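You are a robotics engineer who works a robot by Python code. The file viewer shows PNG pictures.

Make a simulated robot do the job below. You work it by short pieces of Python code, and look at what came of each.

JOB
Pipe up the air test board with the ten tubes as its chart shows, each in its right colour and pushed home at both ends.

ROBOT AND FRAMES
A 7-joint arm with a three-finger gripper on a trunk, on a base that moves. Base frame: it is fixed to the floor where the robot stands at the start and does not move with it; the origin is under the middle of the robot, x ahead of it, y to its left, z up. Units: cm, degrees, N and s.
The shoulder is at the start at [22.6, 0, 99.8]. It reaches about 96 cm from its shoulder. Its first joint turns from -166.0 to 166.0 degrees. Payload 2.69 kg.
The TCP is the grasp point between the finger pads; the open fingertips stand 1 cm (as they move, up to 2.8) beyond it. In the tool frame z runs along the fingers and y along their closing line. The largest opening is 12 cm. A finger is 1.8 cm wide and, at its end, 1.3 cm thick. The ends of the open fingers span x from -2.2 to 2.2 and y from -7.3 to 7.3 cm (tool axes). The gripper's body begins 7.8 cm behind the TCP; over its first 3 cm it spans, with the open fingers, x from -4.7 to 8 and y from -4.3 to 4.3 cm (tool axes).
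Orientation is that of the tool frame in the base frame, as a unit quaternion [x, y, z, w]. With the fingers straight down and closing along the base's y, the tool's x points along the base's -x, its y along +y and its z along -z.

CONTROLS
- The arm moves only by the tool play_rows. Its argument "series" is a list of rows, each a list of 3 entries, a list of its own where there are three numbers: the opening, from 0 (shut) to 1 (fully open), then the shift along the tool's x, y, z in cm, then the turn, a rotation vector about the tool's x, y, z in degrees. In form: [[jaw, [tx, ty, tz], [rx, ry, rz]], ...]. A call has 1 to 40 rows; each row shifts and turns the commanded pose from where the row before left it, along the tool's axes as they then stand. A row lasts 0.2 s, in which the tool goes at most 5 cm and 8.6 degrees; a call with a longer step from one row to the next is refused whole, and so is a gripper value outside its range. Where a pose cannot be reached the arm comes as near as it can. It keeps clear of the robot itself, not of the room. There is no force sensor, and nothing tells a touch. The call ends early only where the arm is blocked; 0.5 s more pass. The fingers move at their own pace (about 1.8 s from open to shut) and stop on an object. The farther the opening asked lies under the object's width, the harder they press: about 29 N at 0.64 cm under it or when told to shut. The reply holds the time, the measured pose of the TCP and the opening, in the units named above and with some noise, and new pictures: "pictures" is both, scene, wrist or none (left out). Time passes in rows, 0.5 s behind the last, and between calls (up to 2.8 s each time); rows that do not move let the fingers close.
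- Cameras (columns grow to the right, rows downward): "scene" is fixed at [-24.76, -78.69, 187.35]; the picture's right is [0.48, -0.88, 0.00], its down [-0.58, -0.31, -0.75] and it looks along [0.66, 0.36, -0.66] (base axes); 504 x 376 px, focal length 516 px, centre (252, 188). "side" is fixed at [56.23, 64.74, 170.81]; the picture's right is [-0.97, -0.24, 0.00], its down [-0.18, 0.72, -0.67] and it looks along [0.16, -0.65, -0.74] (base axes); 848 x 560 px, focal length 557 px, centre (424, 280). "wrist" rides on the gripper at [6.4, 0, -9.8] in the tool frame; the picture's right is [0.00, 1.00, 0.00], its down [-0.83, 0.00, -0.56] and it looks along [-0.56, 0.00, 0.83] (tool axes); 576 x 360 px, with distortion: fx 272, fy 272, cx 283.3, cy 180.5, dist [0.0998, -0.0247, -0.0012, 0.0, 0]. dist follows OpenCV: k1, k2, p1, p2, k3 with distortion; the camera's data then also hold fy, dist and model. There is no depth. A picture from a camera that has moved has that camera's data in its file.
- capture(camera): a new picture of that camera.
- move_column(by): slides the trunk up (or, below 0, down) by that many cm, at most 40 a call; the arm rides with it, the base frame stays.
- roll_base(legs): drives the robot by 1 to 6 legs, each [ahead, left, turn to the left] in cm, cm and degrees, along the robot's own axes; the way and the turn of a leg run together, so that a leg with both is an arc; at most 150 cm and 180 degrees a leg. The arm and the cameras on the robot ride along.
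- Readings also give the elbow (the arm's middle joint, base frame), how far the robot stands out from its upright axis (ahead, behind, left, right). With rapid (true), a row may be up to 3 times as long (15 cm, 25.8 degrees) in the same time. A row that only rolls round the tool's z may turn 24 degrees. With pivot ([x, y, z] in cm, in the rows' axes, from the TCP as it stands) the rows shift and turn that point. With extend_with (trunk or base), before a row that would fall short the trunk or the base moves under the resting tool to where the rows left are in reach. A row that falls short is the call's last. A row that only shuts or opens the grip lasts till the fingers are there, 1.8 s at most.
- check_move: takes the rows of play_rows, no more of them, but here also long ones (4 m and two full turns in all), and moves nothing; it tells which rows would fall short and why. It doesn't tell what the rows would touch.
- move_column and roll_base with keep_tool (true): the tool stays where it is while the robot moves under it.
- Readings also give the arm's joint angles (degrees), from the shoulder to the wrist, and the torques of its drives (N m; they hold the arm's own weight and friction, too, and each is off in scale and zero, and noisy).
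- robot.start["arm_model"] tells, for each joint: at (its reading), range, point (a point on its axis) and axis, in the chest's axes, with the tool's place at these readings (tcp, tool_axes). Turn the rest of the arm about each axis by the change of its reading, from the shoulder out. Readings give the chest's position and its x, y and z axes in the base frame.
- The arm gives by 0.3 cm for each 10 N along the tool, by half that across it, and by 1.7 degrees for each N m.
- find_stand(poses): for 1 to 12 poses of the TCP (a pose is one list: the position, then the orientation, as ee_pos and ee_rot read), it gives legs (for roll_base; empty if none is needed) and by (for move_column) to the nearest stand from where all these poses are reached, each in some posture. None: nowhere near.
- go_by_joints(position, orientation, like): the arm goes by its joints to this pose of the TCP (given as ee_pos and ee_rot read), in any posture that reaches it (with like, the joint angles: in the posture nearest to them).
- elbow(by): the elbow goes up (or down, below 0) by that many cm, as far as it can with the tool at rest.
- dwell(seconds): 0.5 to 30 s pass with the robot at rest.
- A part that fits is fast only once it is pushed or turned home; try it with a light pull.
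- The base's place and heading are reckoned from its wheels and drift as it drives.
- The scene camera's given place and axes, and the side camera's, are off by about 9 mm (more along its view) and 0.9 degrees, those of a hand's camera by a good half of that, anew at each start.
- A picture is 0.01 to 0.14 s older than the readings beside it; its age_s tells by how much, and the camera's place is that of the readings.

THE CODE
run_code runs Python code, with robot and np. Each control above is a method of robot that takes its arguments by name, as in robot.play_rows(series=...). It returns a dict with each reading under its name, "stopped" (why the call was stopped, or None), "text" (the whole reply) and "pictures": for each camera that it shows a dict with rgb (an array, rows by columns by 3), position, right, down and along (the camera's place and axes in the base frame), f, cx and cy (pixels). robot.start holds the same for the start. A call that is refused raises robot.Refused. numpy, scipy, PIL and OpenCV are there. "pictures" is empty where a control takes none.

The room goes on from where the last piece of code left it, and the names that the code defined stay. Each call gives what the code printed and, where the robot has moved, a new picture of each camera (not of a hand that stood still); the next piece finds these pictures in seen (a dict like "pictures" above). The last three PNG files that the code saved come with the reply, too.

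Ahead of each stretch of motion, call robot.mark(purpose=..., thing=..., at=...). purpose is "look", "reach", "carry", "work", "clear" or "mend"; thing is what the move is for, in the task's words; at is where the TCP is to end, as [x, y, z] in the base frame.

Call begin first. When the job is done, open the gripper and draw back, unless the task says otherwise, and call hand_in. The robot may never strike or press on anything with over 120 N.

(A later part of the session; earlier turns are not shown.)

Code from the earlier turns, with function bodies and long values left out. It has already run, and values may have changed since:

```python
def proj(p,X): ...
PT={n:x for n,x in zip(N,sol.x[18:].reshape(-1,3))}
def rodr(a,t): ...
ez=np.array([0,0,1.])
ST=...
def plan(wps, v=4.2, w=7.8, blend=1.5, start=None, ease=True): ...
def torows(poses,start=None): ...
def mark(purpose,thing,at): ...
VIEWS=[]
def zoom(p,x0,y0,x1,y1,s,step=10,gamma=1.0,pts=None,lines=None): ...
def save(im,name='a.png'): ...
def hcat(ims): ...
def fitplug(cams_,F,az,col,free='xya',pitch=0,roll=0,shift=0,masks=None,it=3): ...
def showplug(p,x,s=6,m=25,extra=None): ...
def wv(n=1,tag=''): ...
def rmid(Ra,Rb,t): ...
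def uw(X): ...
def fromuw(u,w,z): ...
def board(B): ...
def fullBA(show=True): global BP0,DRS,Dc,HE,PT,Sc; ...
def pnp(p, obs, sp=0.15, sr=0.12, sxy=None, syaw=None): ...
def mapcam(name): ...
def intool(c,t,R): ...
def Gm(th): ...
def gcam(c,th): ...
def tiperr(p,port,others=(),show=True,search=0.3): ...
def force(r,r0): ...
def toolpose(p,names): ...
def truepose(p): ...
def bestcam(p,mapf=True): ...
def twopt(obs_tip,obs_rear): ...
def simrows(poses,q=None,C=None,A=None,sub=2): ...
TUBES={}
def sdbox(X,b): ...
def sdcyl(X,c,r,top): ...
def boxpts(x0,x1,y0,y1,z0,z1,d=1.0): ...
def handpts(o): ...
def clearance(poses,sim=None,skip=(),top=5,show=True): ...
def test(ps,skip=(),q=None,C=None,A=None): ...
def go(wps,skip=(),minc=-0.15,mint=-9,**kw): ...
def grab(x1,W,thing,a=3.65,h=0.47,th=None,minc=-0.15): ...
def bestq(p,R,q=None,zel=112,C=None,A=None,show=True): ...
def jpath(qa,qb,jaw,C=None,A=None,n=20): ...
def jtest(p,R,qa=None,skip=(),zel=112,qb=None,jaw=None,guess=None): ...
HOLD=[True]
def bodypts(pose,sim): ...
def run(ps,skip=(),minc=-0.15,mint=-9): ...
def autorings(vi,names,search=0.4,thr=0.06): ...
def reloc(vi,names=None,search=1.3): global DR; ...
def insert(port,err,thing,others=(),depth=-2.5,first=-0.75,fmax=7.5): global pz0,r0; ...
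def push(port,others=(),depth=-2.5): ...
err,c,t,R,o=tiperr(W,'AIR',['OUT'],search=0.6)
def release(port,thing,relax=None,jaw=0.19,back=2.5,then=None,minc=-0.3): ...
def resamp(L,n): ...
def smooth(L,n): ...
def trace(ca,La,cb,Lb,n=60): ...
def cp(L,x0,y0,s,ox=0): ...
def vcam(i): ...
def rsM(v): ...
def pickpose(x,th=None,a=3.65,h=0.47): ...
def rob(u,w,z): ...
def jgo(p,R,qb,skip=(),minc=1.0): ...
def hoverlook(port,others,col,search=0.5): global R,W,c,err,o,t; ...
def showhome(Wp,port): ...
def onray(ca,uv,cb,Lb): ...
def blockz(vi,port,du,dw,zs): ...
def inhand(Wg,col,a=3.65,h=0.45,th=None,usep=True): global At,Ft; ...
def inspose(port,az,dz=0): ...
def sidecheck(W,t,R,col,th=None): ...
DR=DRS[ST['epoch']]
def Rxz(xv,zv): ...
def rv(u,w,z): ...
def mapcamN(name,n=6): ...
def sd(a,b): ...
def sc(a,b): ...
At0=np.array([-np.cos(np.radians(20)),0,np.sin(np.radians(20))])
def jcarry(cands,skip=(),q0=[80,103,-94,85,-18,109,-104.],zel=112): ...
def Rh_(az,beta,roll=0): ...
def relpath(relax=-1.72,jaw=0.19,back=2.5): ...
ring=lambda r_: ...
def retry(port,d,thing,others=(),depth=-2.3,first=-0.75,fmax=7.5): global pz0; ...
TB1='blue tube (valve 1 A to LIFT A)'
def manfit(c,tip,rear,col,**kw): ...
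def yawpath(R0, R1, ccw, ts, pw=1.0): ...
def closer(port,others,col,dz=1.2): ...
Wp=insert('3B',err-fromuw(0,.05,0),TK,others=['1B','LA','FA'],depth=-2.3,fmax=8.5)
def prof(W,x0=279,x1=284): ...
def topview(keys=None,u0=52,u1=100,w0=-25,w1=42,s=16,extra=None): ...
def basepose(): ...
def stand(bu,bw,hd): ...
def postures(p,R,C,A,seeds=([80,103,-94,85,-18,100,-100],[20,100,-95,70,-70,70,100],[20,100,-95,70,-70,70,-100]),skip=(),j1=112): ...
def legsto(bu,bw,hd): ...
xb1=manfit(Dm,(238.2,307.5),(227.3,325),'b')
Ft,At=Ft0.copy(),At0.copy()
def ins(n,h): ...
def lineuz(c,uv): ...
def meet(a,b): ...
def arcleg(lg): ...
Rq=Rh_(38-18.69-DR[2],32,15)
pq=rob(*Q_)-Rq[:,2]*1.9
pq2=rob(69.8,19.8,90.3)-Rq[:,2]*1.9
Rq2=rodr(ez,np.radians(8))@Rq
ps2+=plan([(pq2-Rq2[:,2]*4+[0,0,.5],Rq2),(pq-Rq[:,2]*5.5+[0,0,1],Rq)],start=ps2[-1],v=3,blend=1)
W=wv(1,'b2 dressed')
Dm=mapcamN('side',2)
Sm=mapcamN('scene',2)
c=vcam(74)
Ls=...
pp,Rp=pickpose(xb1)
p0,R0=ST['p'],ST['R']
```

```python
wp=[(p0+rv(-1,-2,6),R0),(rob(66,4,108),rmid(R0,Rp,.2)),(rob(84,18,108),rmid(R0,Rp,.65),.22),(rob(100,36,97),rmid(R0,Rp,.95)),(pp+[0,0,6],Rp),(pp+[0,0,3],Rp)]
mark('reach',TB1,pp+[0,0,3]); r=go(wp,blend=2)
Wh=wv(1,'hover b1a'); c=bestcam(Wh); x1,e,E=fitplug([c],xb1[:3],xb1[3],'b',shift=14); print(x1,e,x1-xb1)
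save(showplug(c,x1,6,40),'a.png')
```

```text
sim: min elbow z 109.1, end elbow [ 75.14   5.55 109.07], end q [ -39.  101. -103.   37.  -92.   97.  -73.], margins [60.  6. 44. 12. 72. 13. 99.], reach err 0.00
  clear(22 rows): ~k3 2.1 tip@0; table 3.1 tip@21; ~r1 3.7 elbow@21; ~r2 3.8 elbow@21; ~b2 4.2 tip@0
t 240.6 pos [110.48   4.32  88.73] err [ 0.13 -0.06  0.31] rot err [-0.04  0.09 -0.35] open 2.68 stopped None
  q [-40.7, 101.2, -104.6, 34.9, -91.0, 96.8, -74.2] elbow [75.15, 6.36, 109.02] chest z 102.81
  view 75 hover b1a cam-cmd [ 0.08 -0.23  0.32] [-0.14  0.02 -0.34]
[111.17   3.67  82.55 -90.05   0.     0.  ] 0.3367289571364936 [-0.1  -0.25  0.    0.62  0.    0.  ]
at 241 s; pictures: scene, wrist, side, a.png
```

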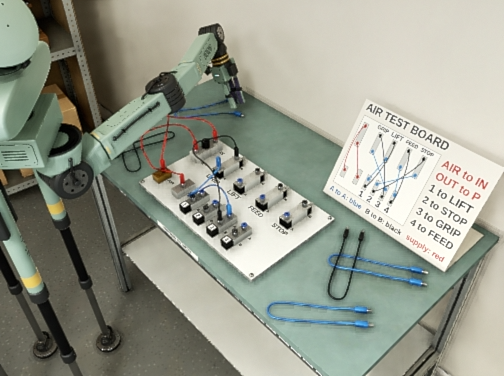

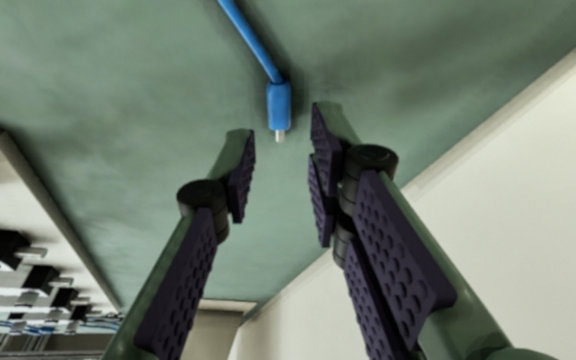

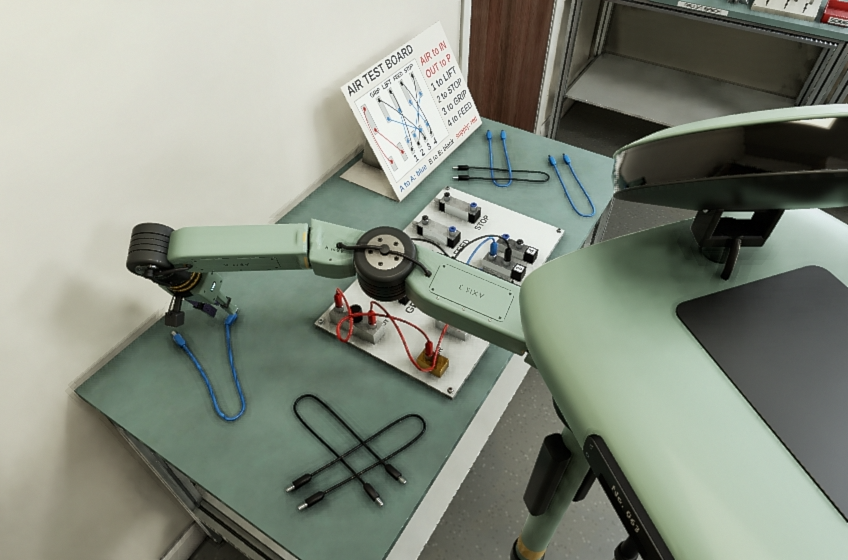

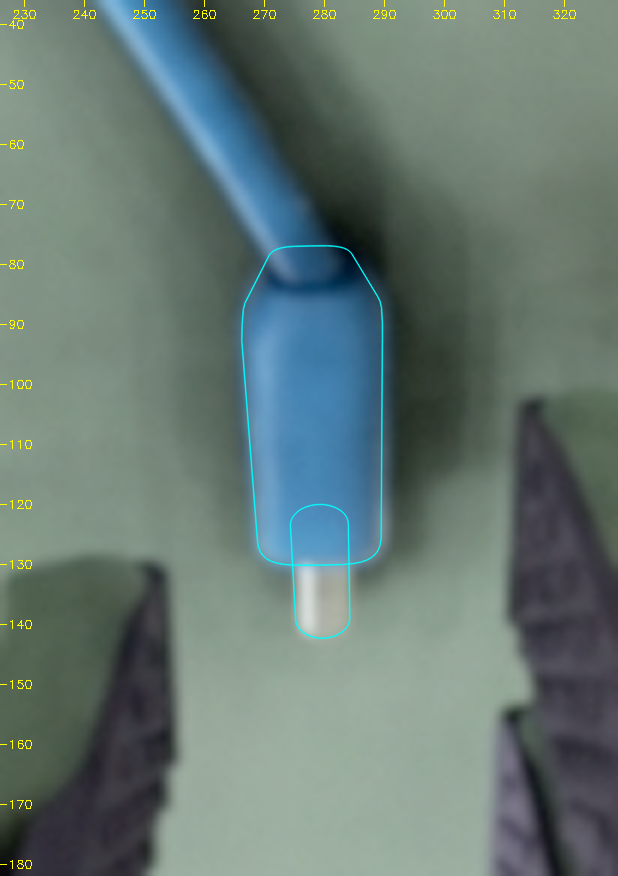

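```python
r=grab(x1,Wh,TB1,minc=-.35); Wg=wv(1,'held b1a'); im=inhand(Wg,'b'); print(Ft,At); save(im,'a.png')
p0,R0=ST['p'],ST['R']
ph_,Rh=inspose('LA',73,2.2)
for zz in (100,104):
    wp=[(p0+[0,0,4],R0),(rob(101,24,96),rmid(R0,Rh,.15)),(rob(96,6,zz),rmid(R0,Rh,.32)),(rob(85,2,zz),rmid(R0,Rh,.65)),(ph_+[0,0,4.5],Rh),(ph_,Rh)]
    ps=plan(wp,blend=2,v=3.2); sim,a,b=test(ps+[(ph_-[0,0,z],Rh,0) for z in (1,2,3,3.75)],skip=['LA'])
    print({k:v for k,v in b.items() if (v[1] in('forearm','elbow','upper','wrist') and v[0]<10) or k=='chart'})
```

```text
sim: min elbow z 107.9, end elbow [ 74.96   4.33 107.85], end q [ -37.   99. -105.   42.  -91.   94.  -71.], margins [125.  23.  42.  37.  73.  19.  99.], reach err 0.00
  clear(6 rows): table -0.2 tip@3; ~r2 2.9 elbow@5; ~r1 3.0 elbow@3; ~k3 7.9 elbow@5; wall 9.7 body@0
t 242.5 pos [110.14   4.29  85.3 ] err [0.02 0.01 0.2 ] rot err [-0.04  0.08 -0.24] open 1.33 stopped None
  q [-37.7, 99.4, -104.9, 40.9, -91.4, 93.9, -71.5] elbow [74.86, 4.48, 107.66] chest z 102.81
  view 76 held b1a cam-cmd [ 0.09 -0.13  0.37] [ 0.02 -0.07 -0.08]
  in hand [-1.52 -0.01  3.63] 0.55 pitch free [-1.52 -0.02  3.63] [ 0.68 -1.29] 0.55
[-1.55 -0.02  3.68] [-0.94  0.    0.34]
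  sim: min elbow z 100.1, end elbow [ 36.01 -21.26 100.13], end q [ 44.  86. -92.  73. -24. 100. -96.], margins [120.  17.  42.  39.  73.   7.  72.], reach err 0.00
  clear(29 rows): c2 0.0 plug@28; table 1.0 plug@0; FA 2.4 box@28; board 2.8 plug@28; c3 3.0 box@28
{'~r2': (3.5, 'elbow', 0), '~r1': (3.6, 'elbow', 0), '~k3': (5.2, 'elbow', 5), 'chart': (13.1, 'box', 14)}
  sim: min elbow z 100.2, end elbow [ 36.01 -21.27 100.24], end q [ 44.  86. -92.  73. -24.  99. -96.], margins [120.  14.  42.  38.  73.   4.  70.], reach err 0.00
  clear(29 rows): c2 0.0 plug@28; table 1.0 plug@0; FA 2.4 box@28; board 2.8 plug@28; c3 3.0 box@28
{'~r2': (3.5, 'elbow', 0), '~r1': (3.6, 'elbow', 0), '~k3': (5.1, 'elbow', 4), 'chart': (14.7, 'box', 14)}
at 243 s; pictures: scene, wrist, side, a.png
```

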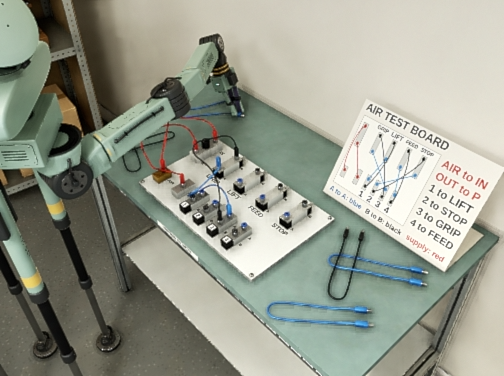

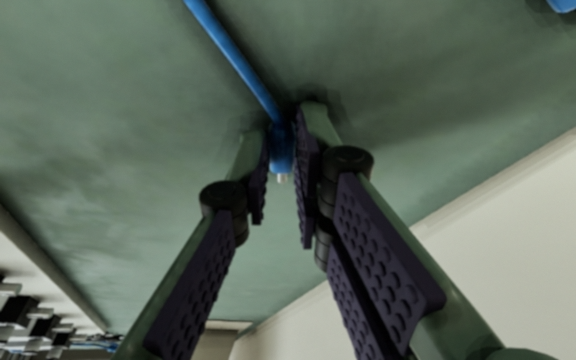

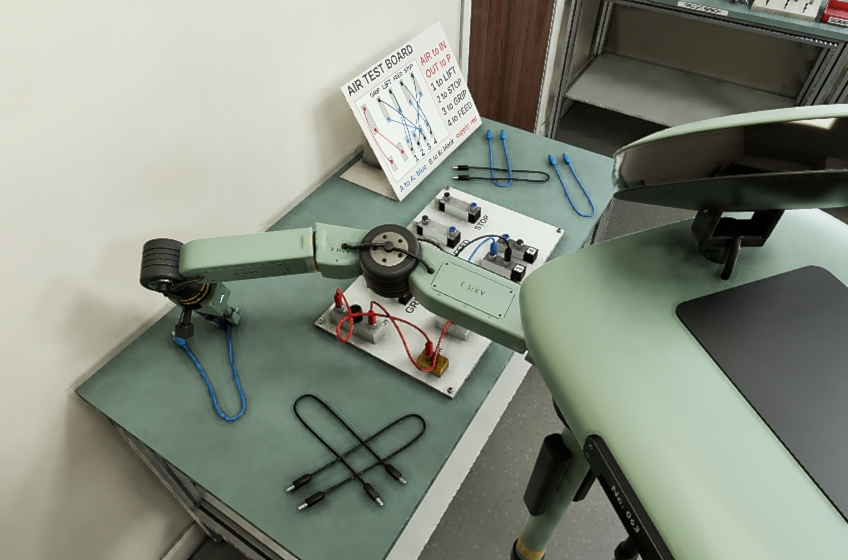

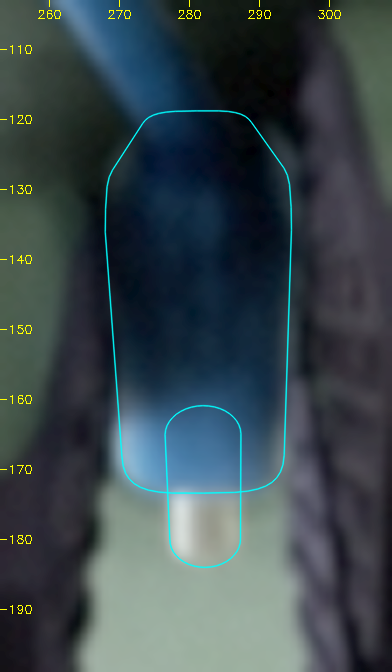

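```python
wp=[(p0+[0,0,4],R0),(rob(101,24,96),rmid(R0,Rh,.15)),(rob(96,3,100),rmid(R0,Rh,.32)),(rob(86,-1,101),rmid(R0,Rh,.65)),(ph_+[0,0,4.5],Rh),(ph_,Rh)]
mark('carry',TB1,ph_); r=go(wp,blend=2,v=3.0)
hoverlook('LA',['LB','1A','2A','1B','2B'],'b')
```

```text
sim: min elbow z 101.9, end elbow [ 35.89 -21.34 101.87], end q [ 44.  88. -89.  74. -22. 100. -93.], margins [120.  17.  42.  37.  73.   2.  66.], reach err 0.00
  clear(27 rows): table 0.9 plug@0; LA 2.2 plug@26; ~r2 3.4 elbow@0; ~r1 3.6 elbow@0; c2 3.8 plug@26
t 248.4 pos [ 72.59 -20.87  94.16] err [0.06 0.09 0.27] rot err [-0.28  0.04 -0.14] open 1.33 stopped None
  q [42.9, 80.9, -78.4, 74.2, -31.0, 103.6, -85.7] elbow [36.3, -20.92, 97.71] chest z 102.71
  view 77 over LA cam-cmd [-0.06 -0.21  0.12] [-0.35  0.11 -0.29]
  ring LA [282.38 199.15] 0.006  ring LB [392.  201.2] 0.193  ring 1A [139.5  154.71] 0.414  ring 2A [105.27 226.06] 0.009  ring 1B [ 91.95 150.67] 0.031  ring 2B [ 46.89 225.82] 0.022
  pnp [-0.    0.09 -0.07  0.   -0.08  0.09] 0.19 tip-port (u,w,z) [ 0.   -0.15  2.24] axis [ 0.   -0.01 -1.  ]
at 249 s; pictures: scene, wrist, side, a.png
```

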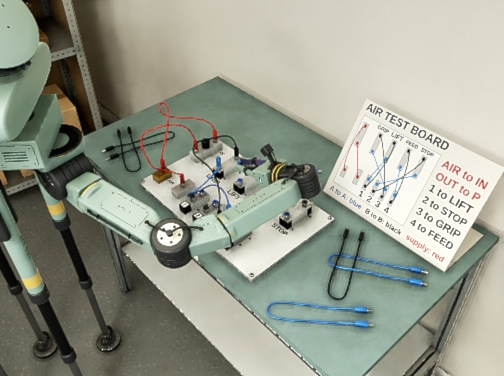

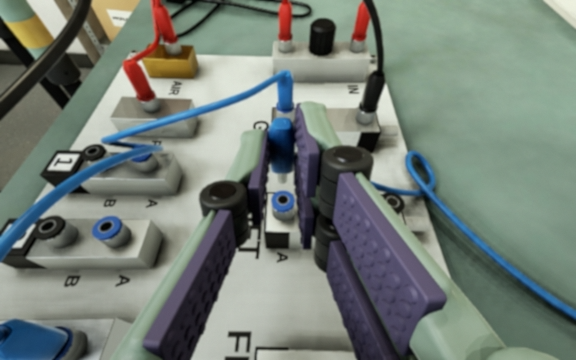

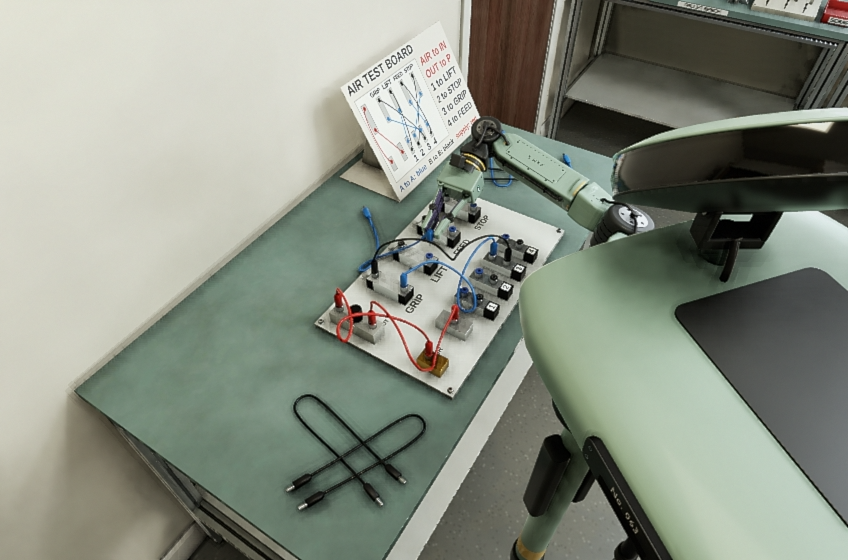

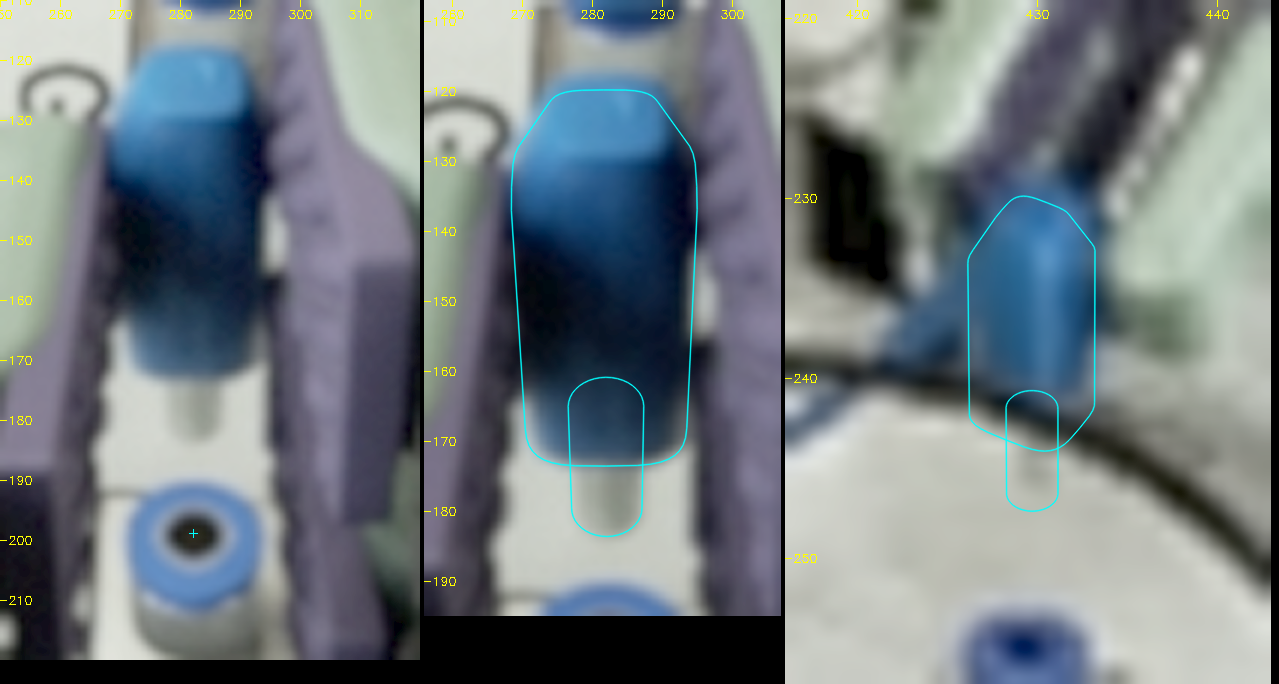

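```python
Dm=mapcamN('side',4); Sm=mapcamN('scene',4)
save(hcat([zoom(Dm,350,195,450,285,10,step=10,gamma=.8),zoom(Sm,228,140,290,190,10,step=10,gamma=.8)]),'a.png')
save(zoom(W,250,90,470,260,6,step=20,gamma=.7),'b.png')
```

```text
at 249 s; pictures: a.png, b.png
```

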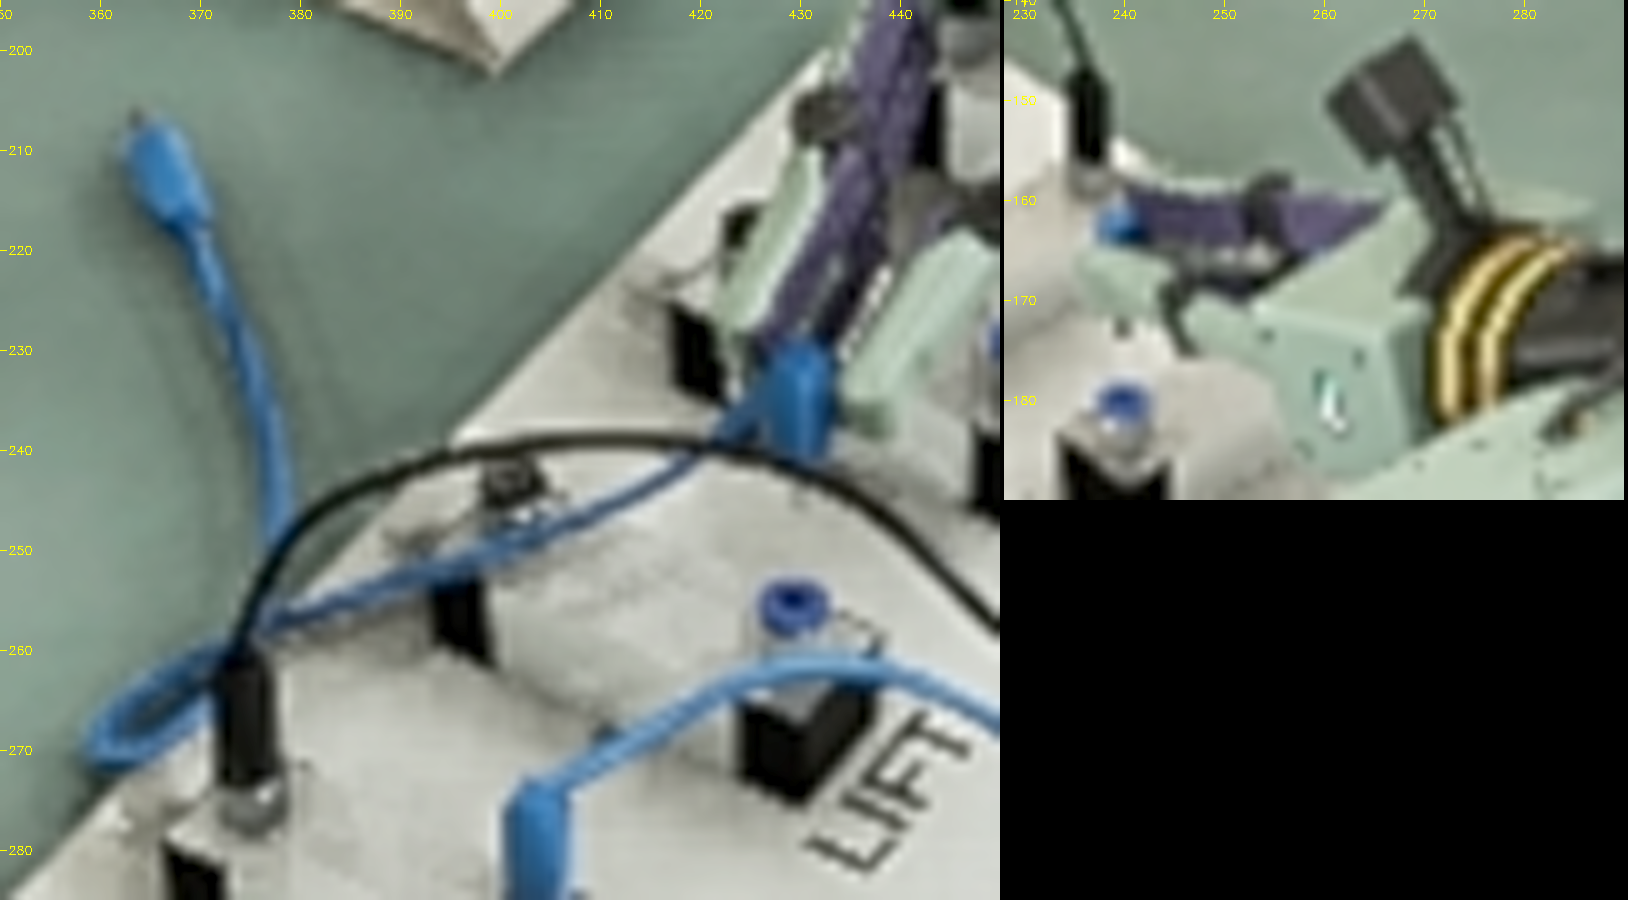

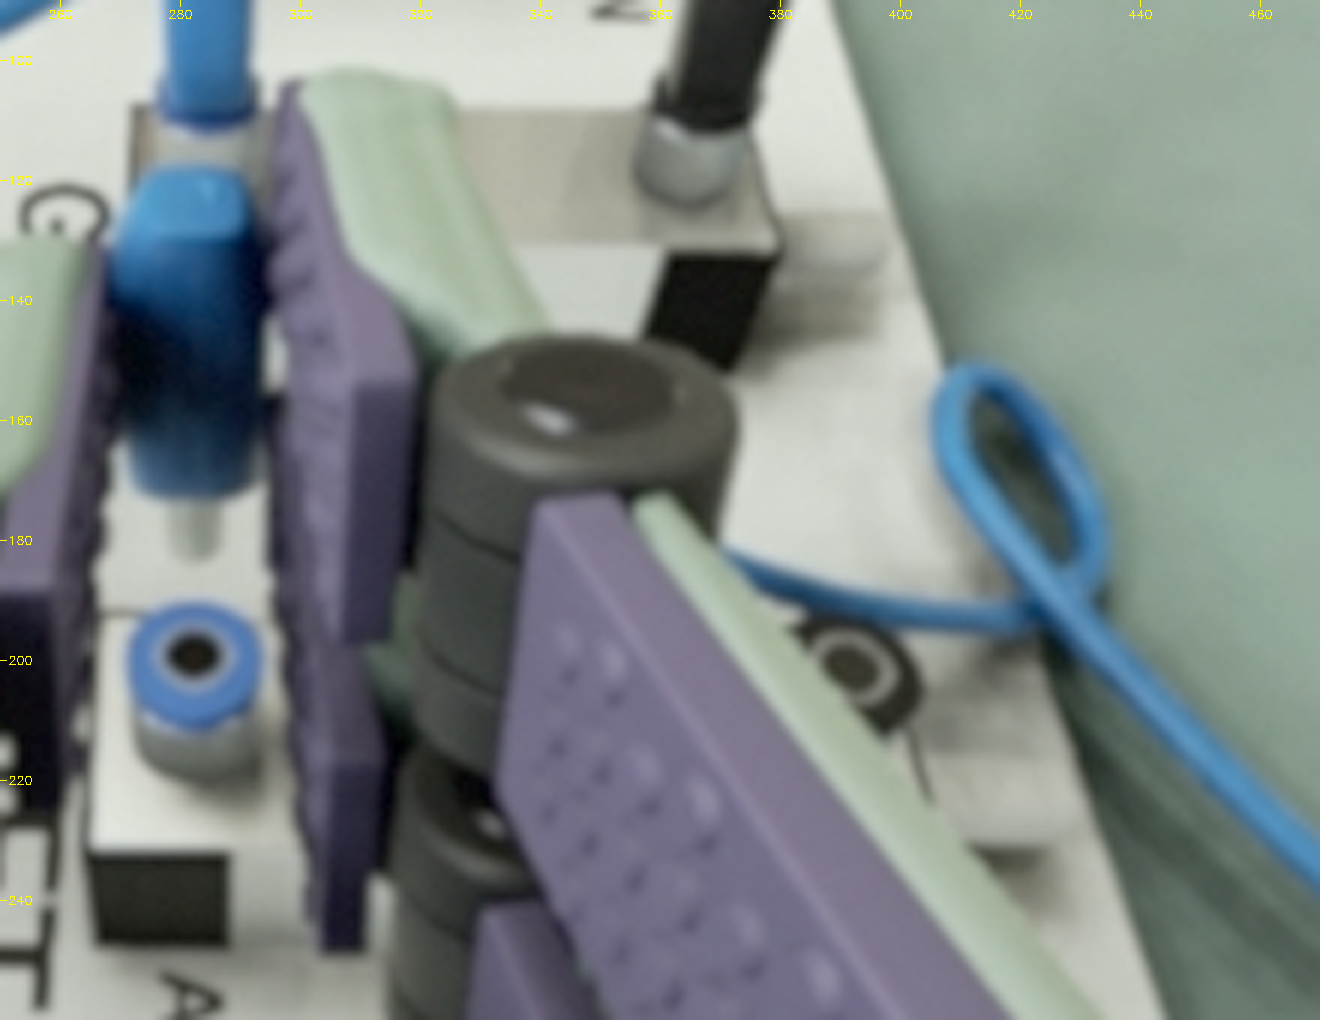

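```python
Ft=np.array([-1.47,-0.02,3.64])
Wp=insert('LA',err+[0,0,.09],TB1,others=['2A','1B','2B'],depth=-2.4); showhome(Wp,'LA')
```

```text
entered: F [  0.47   2.96 -11.02] err [-0.14  0.    0.78] open 1.33
  view 78 stuck LA cam-cmd [-0.22 -0.33  0.51] [ 0.41 -0.23 -0.23]
Traceback (most recent call last):
  File "code153", line 2, in <module>
    Wp=insert('LA',err+[0,0,.09],TB1,others=['2A','1B','2B'],depth=-2.4); showhome(Wp,'LA')
  File "code47", line 9, in insert
    W=wv(1,'stuck '+port); save(zoom(W,240,100,330,220,7,gamma=.6),'a.png'); raise RuntimeError('load too high at the mouth')
                                                                             ^^^^^^^^^^^^^^^^^^^^^^^^^^^^^^^^^^^^^^^^^^^^^^^^
RuntimeError: load too high at the mouth
at 250 s; pictures: scene, wrist, side, a.png
```

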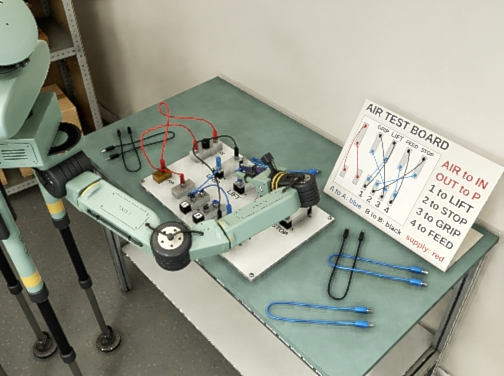

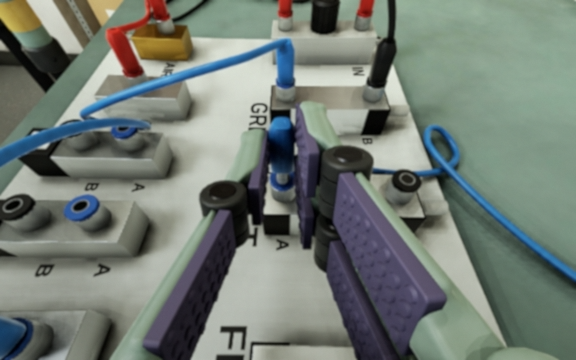

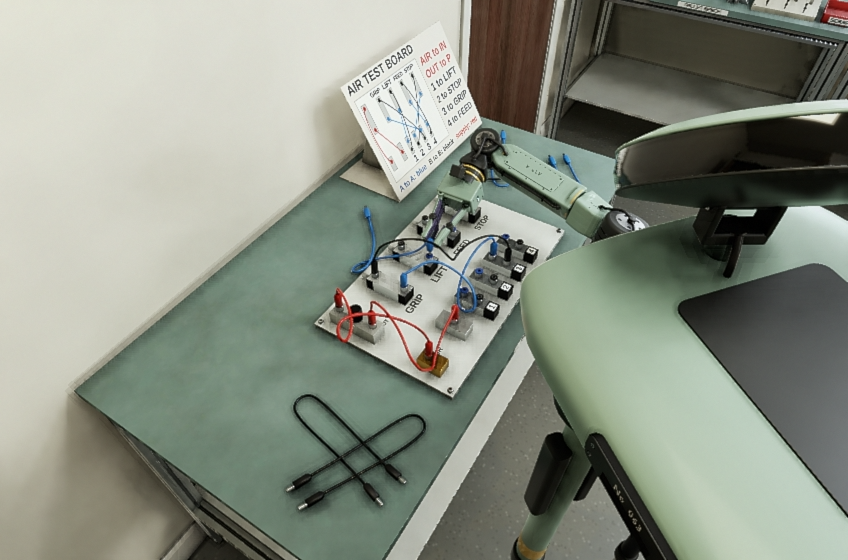

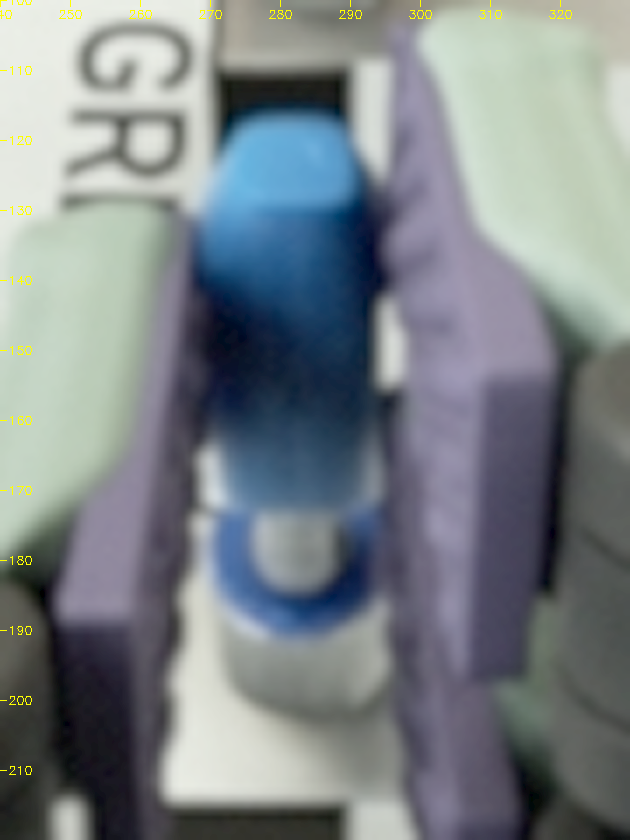

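```python
def stuck(port,others):
    W=VIEWS[-1]; c,t,R,d,e=toolpose(W,others); tipc=t+R@(Ft+At*1.42); dd=uw(tipc-PT[port]); print('  tip-port',dd,d,e)
    th_=np.linspace(0,2*np.pi,40); O=np.c_[np.cos(th_),np.sin(th_),0*th_]
    save(hcat([zoom(W,260,155,305,205,14,gamma=.7,step=5,lines=[(proj(c,PT[port]+.7*O),(255,255,0)),(proj(c,PT[port]+.3*O),(255,255,0)),(proj(c,tipc+.3*O),(255,0,0))]),zoom(W,260,155,305,205,14,gamma=.7,step=5)]),'a.png'); return dd
dd=stuck('LA',['2A','2B','LB'])
```

```text
tip-port [-0.05 -0.11 -0.08] [ 0.07  0.08  0.03  0.01 -0.02  0.04] 0.08192241137641076
at 250 s; pictures: a.png
```

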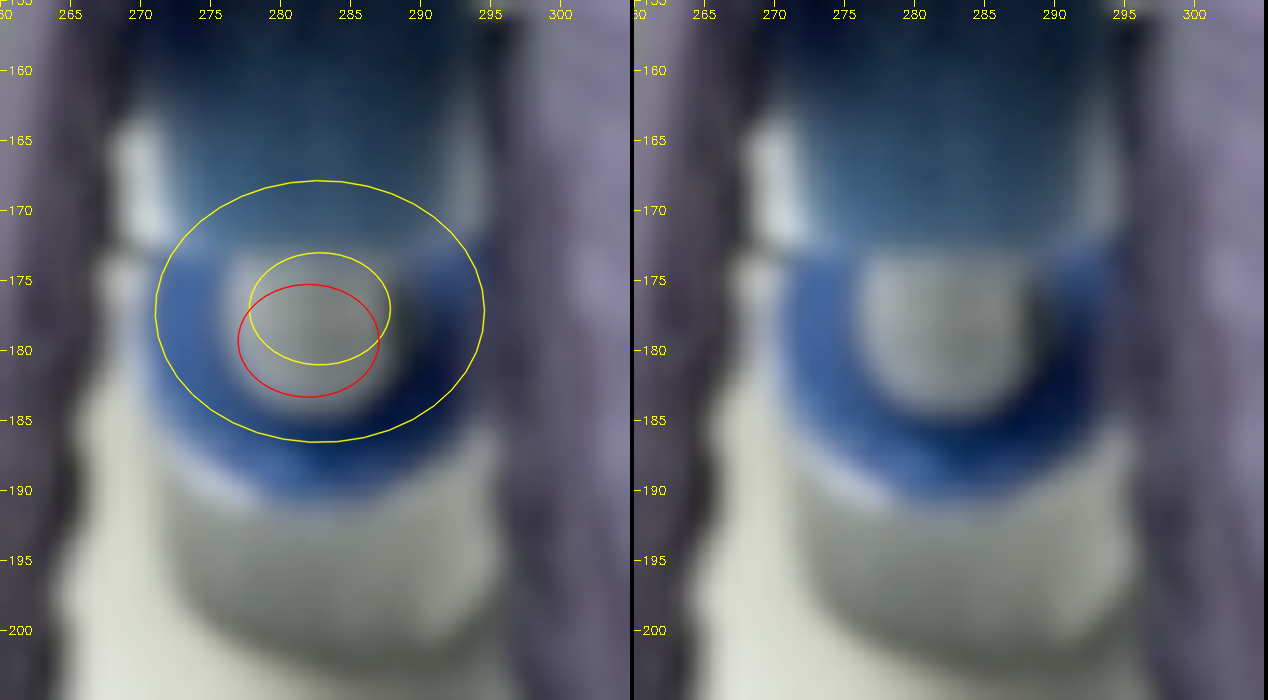

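```python
Wp=retry('LA',[.05,.2],TB1,['2A','2B','LB'],depth=-2.4); showhome(Wp,'LA')
def biased(err):
    hd=rodr(ez,np.radians(DR[2]))@ST['R'][:,2]; hd[2]=0; return err-0.09*hd/np.linalg.norm(hd)
```

```text
entered: F [-1.24  0.21 -3.31] err [-0.04 -0.02  0.32]
  pushed: F [ -0.55   3.29 -17.43] err [-0.19 -0.13  0.81] open 1.33
  view 79 home LA cam-cmd [-0.14 -0.33  0.8 ] [ 0.56 -0.65 -0.18]
  tip-port [ 0.02  0.05 -1.6 ]
at 252 s; pictures: scene, wrist, side, a.png
```

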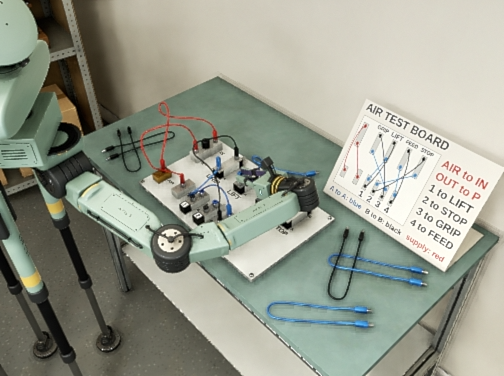

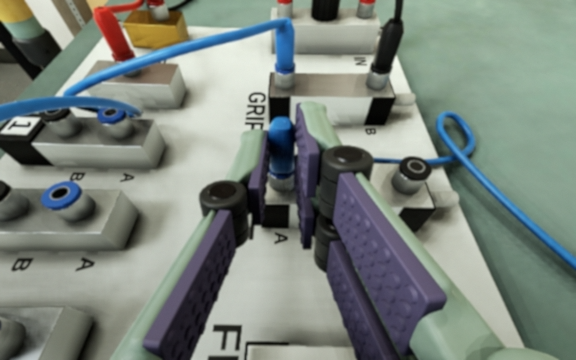

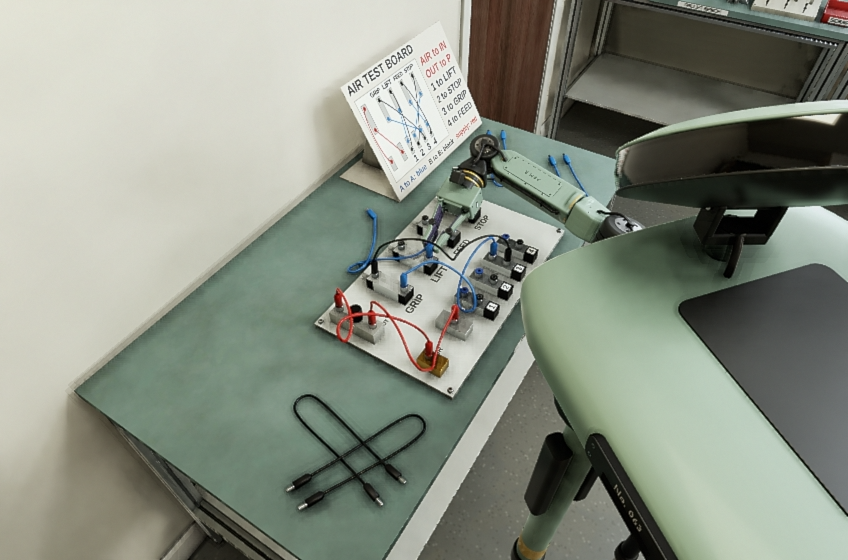

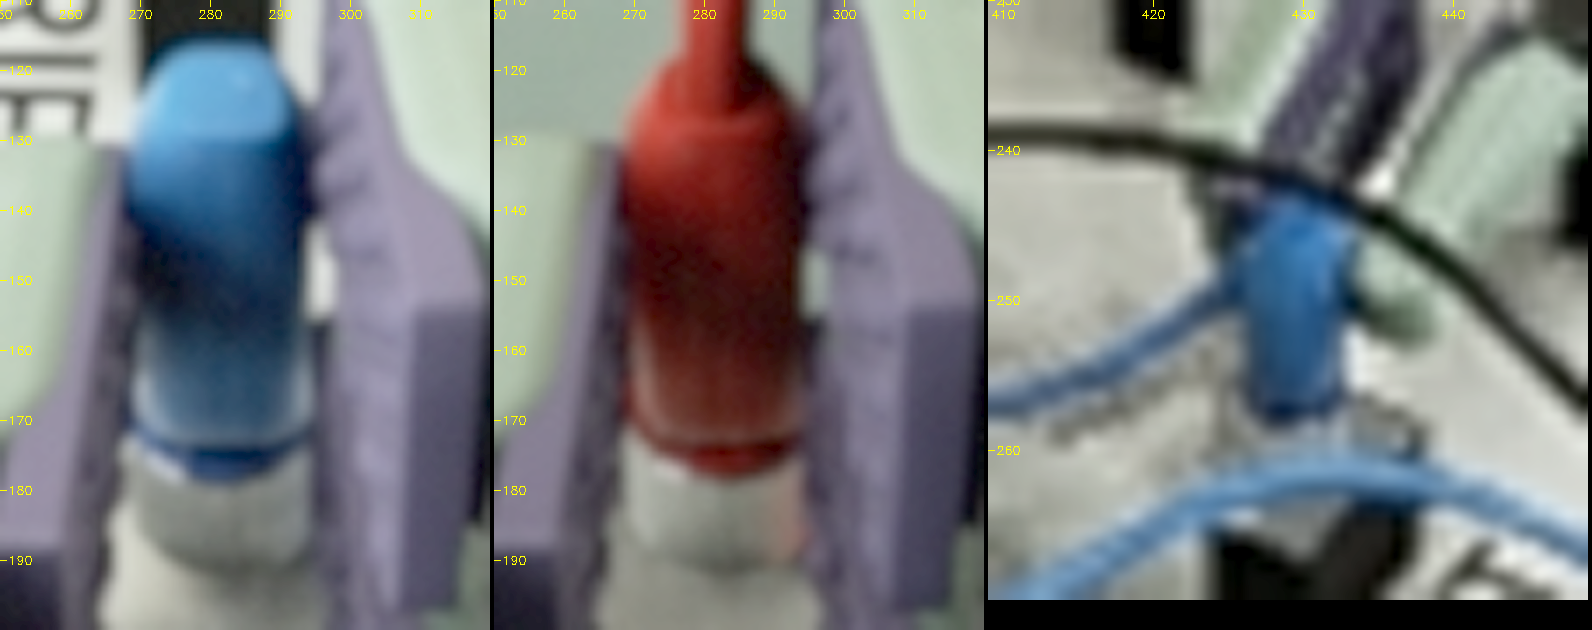

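```python
Dm=mapcamN('side',3); Sm=mapcamN('scene',3)
xf=manfit(Dm,(365.5,208.5),(374.5,219.5),'b',shift=3)
save(hcat([zoom(Dm,340,195,440,285,8,step=10,gamma=.8),showplug(Dm,xf,14,12)]),'a.png')
TUBES['b1']=resamp(np.array([[76.4,8,90.3],[80,10,86],[85,12,84],[89,14,82.5],[90,17,84],[88,15,87],[90,9,85],[94,3,82.6]]),40)
HOLD[0]=False; pre,w0,bk=relpath(); R0=ST['R']; pp,Rp=pickpose(xf)
nxt=[(w0[0]+bk*1+[0,0,5],R0),(rob(86,2,99),rmid(R0,Rp,.55),.22),(pp+[0,0,7],Rp),(pp+[0,0,3],Rp)]
ps=pre+plan([w0]+nxt,start=pre[-1],v=3.6,blend=1.0); sim,a,b=test(ps+[(pp,Rp,.22)],skip=['LA']); print(b['chart']); HOLD[0]=True
```

```text
fit [ 93.49 -33.18  82.55 -42.58   0.     0.  ] [99.19 -1.47 82.55] 0.52 len 4.78
  sim: min elbow z 95.9, end elbow [ 48.78 -19.84 110.4 ], end q [  23.  102.  -99.   77.  -89.   68. -140.], margins [121.  15.  48.  56.  75.   5.  30.], reach err 0.00
  clear(22 rows): ~b1 -0.0 tip@0; table 0.1 tip@21; c2 1.0 tip@1; FA 1.9 box@0; c3 2.6 box@0
(5.1, 'tip', 20)
at 252 s; pictures: a.png
```

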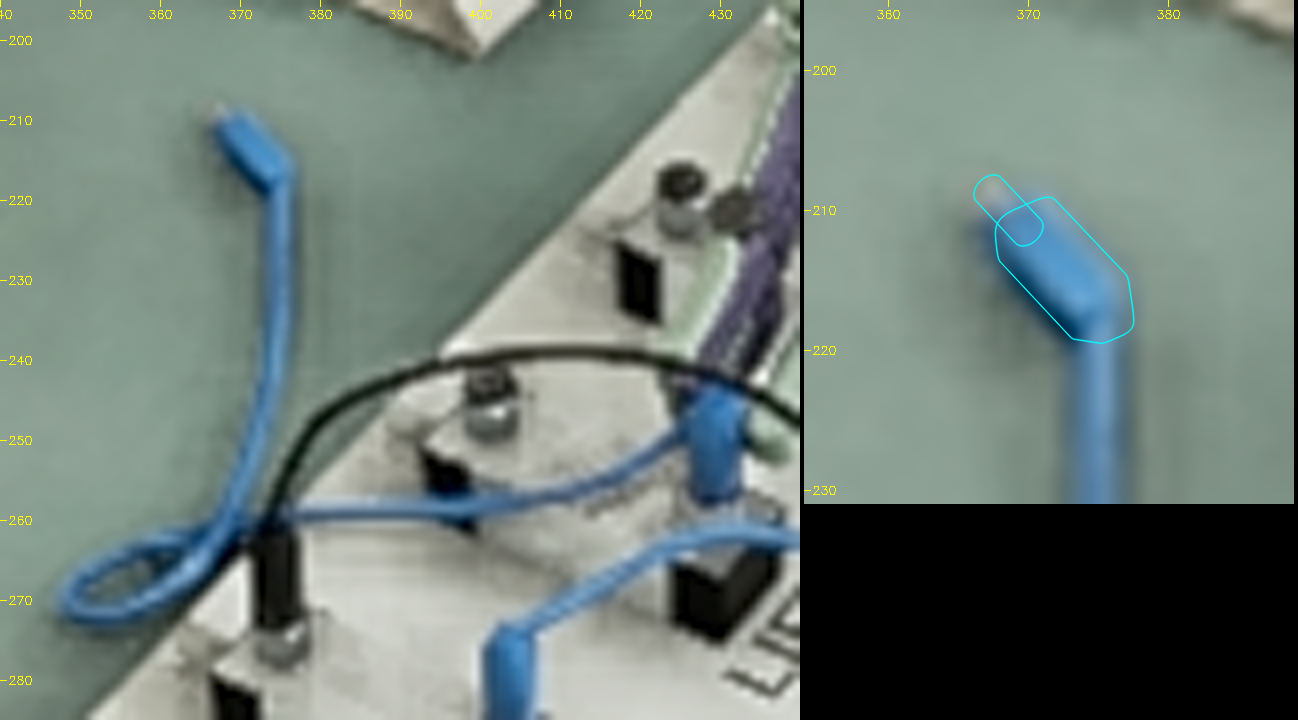

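```python
r=release('LA',TB1,relax=-1.72,then=nxt)
Wh=wv(1,'hover b1b'); c=bestcam(Wh); x1,e,E=fitplug([c],xf[:3],xf[3],'b',shift=14); print(x1,e,x1-xf)
save(showplug(c,x1,6,45),'a.png')
```

```text
relax to -1.72
  sim: min elbow z 95.9, end elbow [ 48.76 -19.53 111.77], end q [  23.  104.  -97.   76.  -87.   71. -141.], margins [121.  15.  50.  56.  77.   5.  30.], reach err 0.00
  clear(21 rows): ~b1 -0.0 tip@0; c2 1.0 tip@1; FA 1.9 box@0; c3 2.6 box@0; table 3.1 tip@20
t 257.0 pos [ 89.69 -33.13  88.62] err [-0.14 -0.06  0.2 ] rot err [-0.28 -0.01  0.05] open 2.61 stopped None
  q [23.3, 100.4, -92.0, 76.6, -92.2, 74.8, -140.6] elbow [48.56, -20.31, 109.71] chest z 103.38
  view 80 hover b1b cam-cmd [-0.11 -0.04  0.19] [-0.17 -0.01  0.  ]
[ 93.75 -33.11  82.55 -41.3    0.     0.  ] 0.3914513599583497 [0.26 0.07 0.   1.29 0.   0.  ]
at 257 s; pictures: scene, wrist, side, a.png
```

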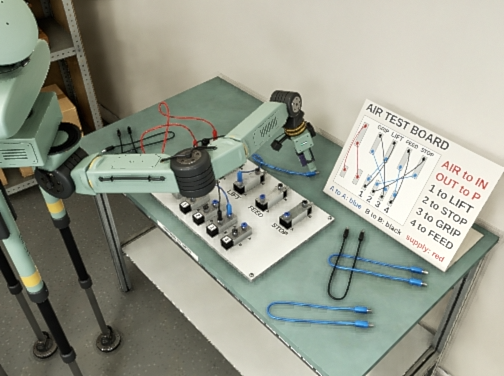

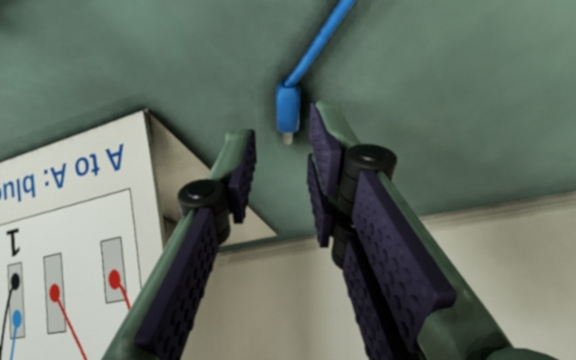

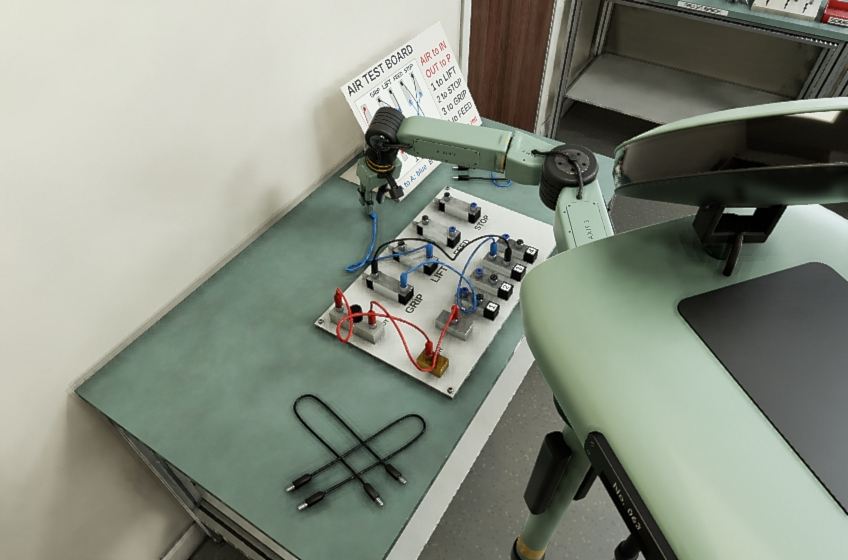

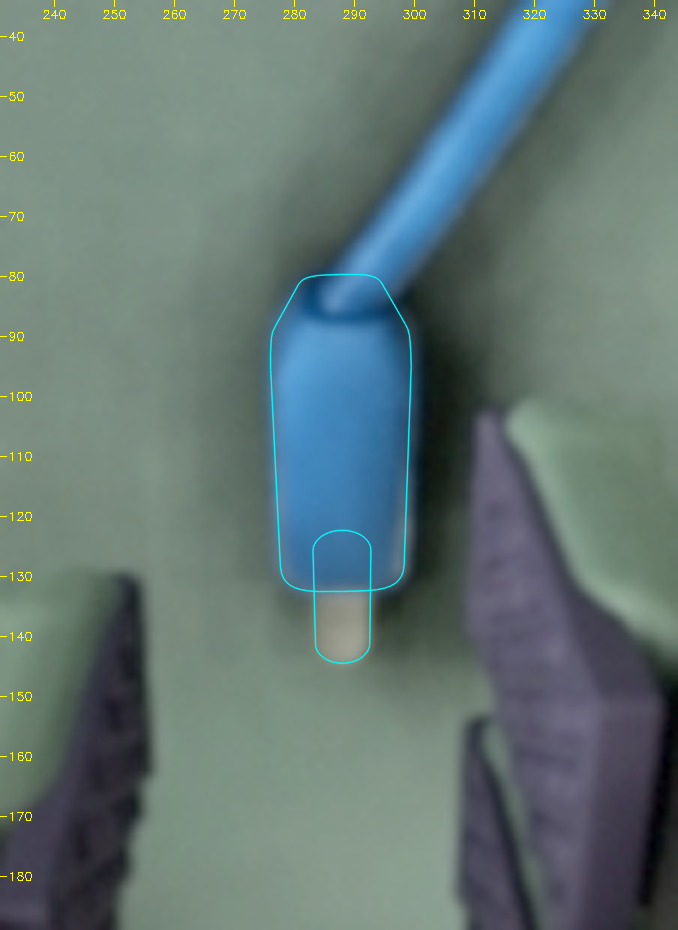

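```python
r=grab(x1,Wh,TB1,minc=-.35); Wg=wv(1,'held b1b'); im=inhand(Wg,'b'); print(Ft,At); save(im,'a.png')
```

```text
sim: min elbow z 108.0, end elbow [ 48.82 -20.41 108.  ], end q [  23.   98.  -94.   77.  -94.   72. -141.], margins [141.  24.  53.  70.  70.  41.  31.], reach err 0.00
  clear(6 rows): table -0.1 tip@3; ~b1 2.3 tip@3; chart 5.1 tip@0; LB 5.4 cam@5; c2 5.8 cam@5
t 258.8 pos [ 90.12 -33.05  85.51] err [-0.06 -0.05  0.29] rot err [-0.22 -0.05 -0.02] open 1.32 stopped None
  q [22.9, 97.9, -93.7, 76.5, -93.6, 72.4, -141.4] elbow [48.7, -20.37, 108.12] chest z 103.38
  view 81 held b1b cam-cmd [-0.09 -0.08  0.29] [-0.06 -0.04 -0.08]
  in hand [-1.3   0.13  3.55] 0.54 pitch free [-1.32  0.13  3.55] [ 4.01 -1.03] 0.54
[-1.35  0.13  3.6 ] [-0.94  0.02  0.34]
at 259 s; pictures: scene, wrist, side, a.png
```

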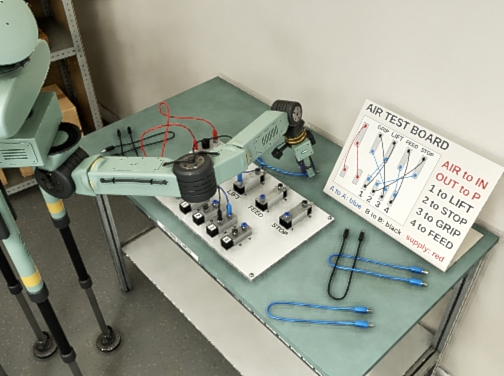

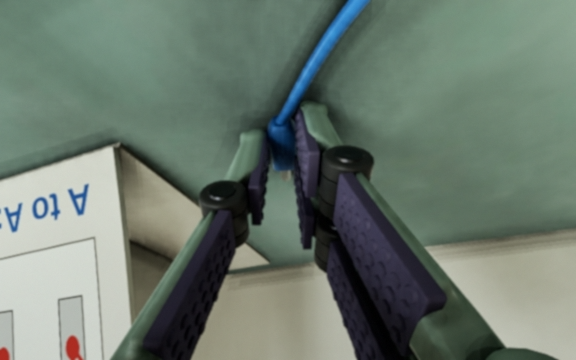

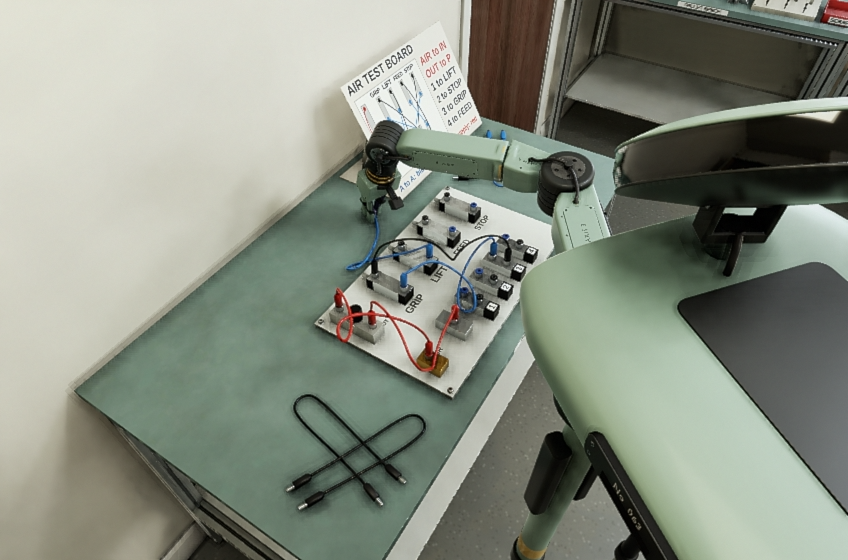

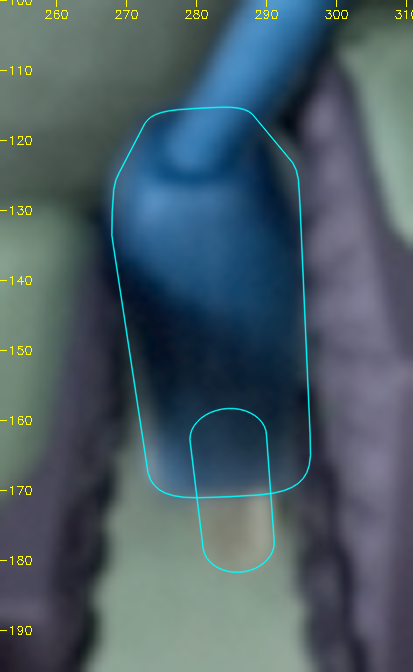

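```python
p0,R0=ST['p'],ST['R']; At=At0.copy(); Ft=np.array([-1.37,0.08,3.6])
pf_,Rh=inspose('1A',45-18.69,0); ph_=pf_+rv(-1.6,-3.0,2.2); Rs=yawpath(R0,Rh,False,[.0,.25,.6,.9],1.0)
wp=[(p0+[0,0,5],R0),(rob(88,5,106),Rs[1]),(rob(72,9,111),Rs[2]),(rob(59,6,106),Rs[3]),(ph_+rv(-1,-1,4),Rh),(ph_,Rh)]
ps=plan(wp,blend=2,v=3.4); sim,a,b=test(ps,skip=['b1'])
fin=[(pf_+rv(-.3,-2.6,.35),Rh,0),(pf_+rv(0,0,.35),Rh,0),(pf_+rv(0,0,-1.55),Rh,0)]; test(fin,skip=['b1','1A'],q=sim[-1][0])
print({k:v for k,v in b.items() if (v[1] in('forearm','elbow','upper','wrist') and v[0]<10) or k=='chart'})
print(robot.check_move(series=torows(ps+fin))['text'])
```

```text
sim: min elbow z 93.5, end elbow [10.41 -2.79 93.49], end q [ 97.  74. -85. 128. -41.  63. -62.], margins [67. 10. 54. 19. 71.  6. 30.], reach err 0.00
  clear(25 rows): table 1.3 plug@0; ~k3 1.4 tip@23; ~b2 2.0 tip@24; 3B 3.2 link@24; 1A 3.3 plug@24
  sim: min elbow z 91.9, end elbow [10.99 -2.8  91.91], end q [ 96.  72. -92. 132. -47.  58. -63.], margins [ 68.  51.  55.  15. 117.  54. 109.], reach err 0.00
  clear(3 rows): ~b2 -0.2 plug@2; v1 0.0 plug@2; 2B 0.9 knuckle@2; 1B 1.0 tip@2; 3B 1.4 body@2
{'chart': (6.0, 'tip', 0)}
every row is in reach
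at 259 s; pictures: scene, wrist, side
```

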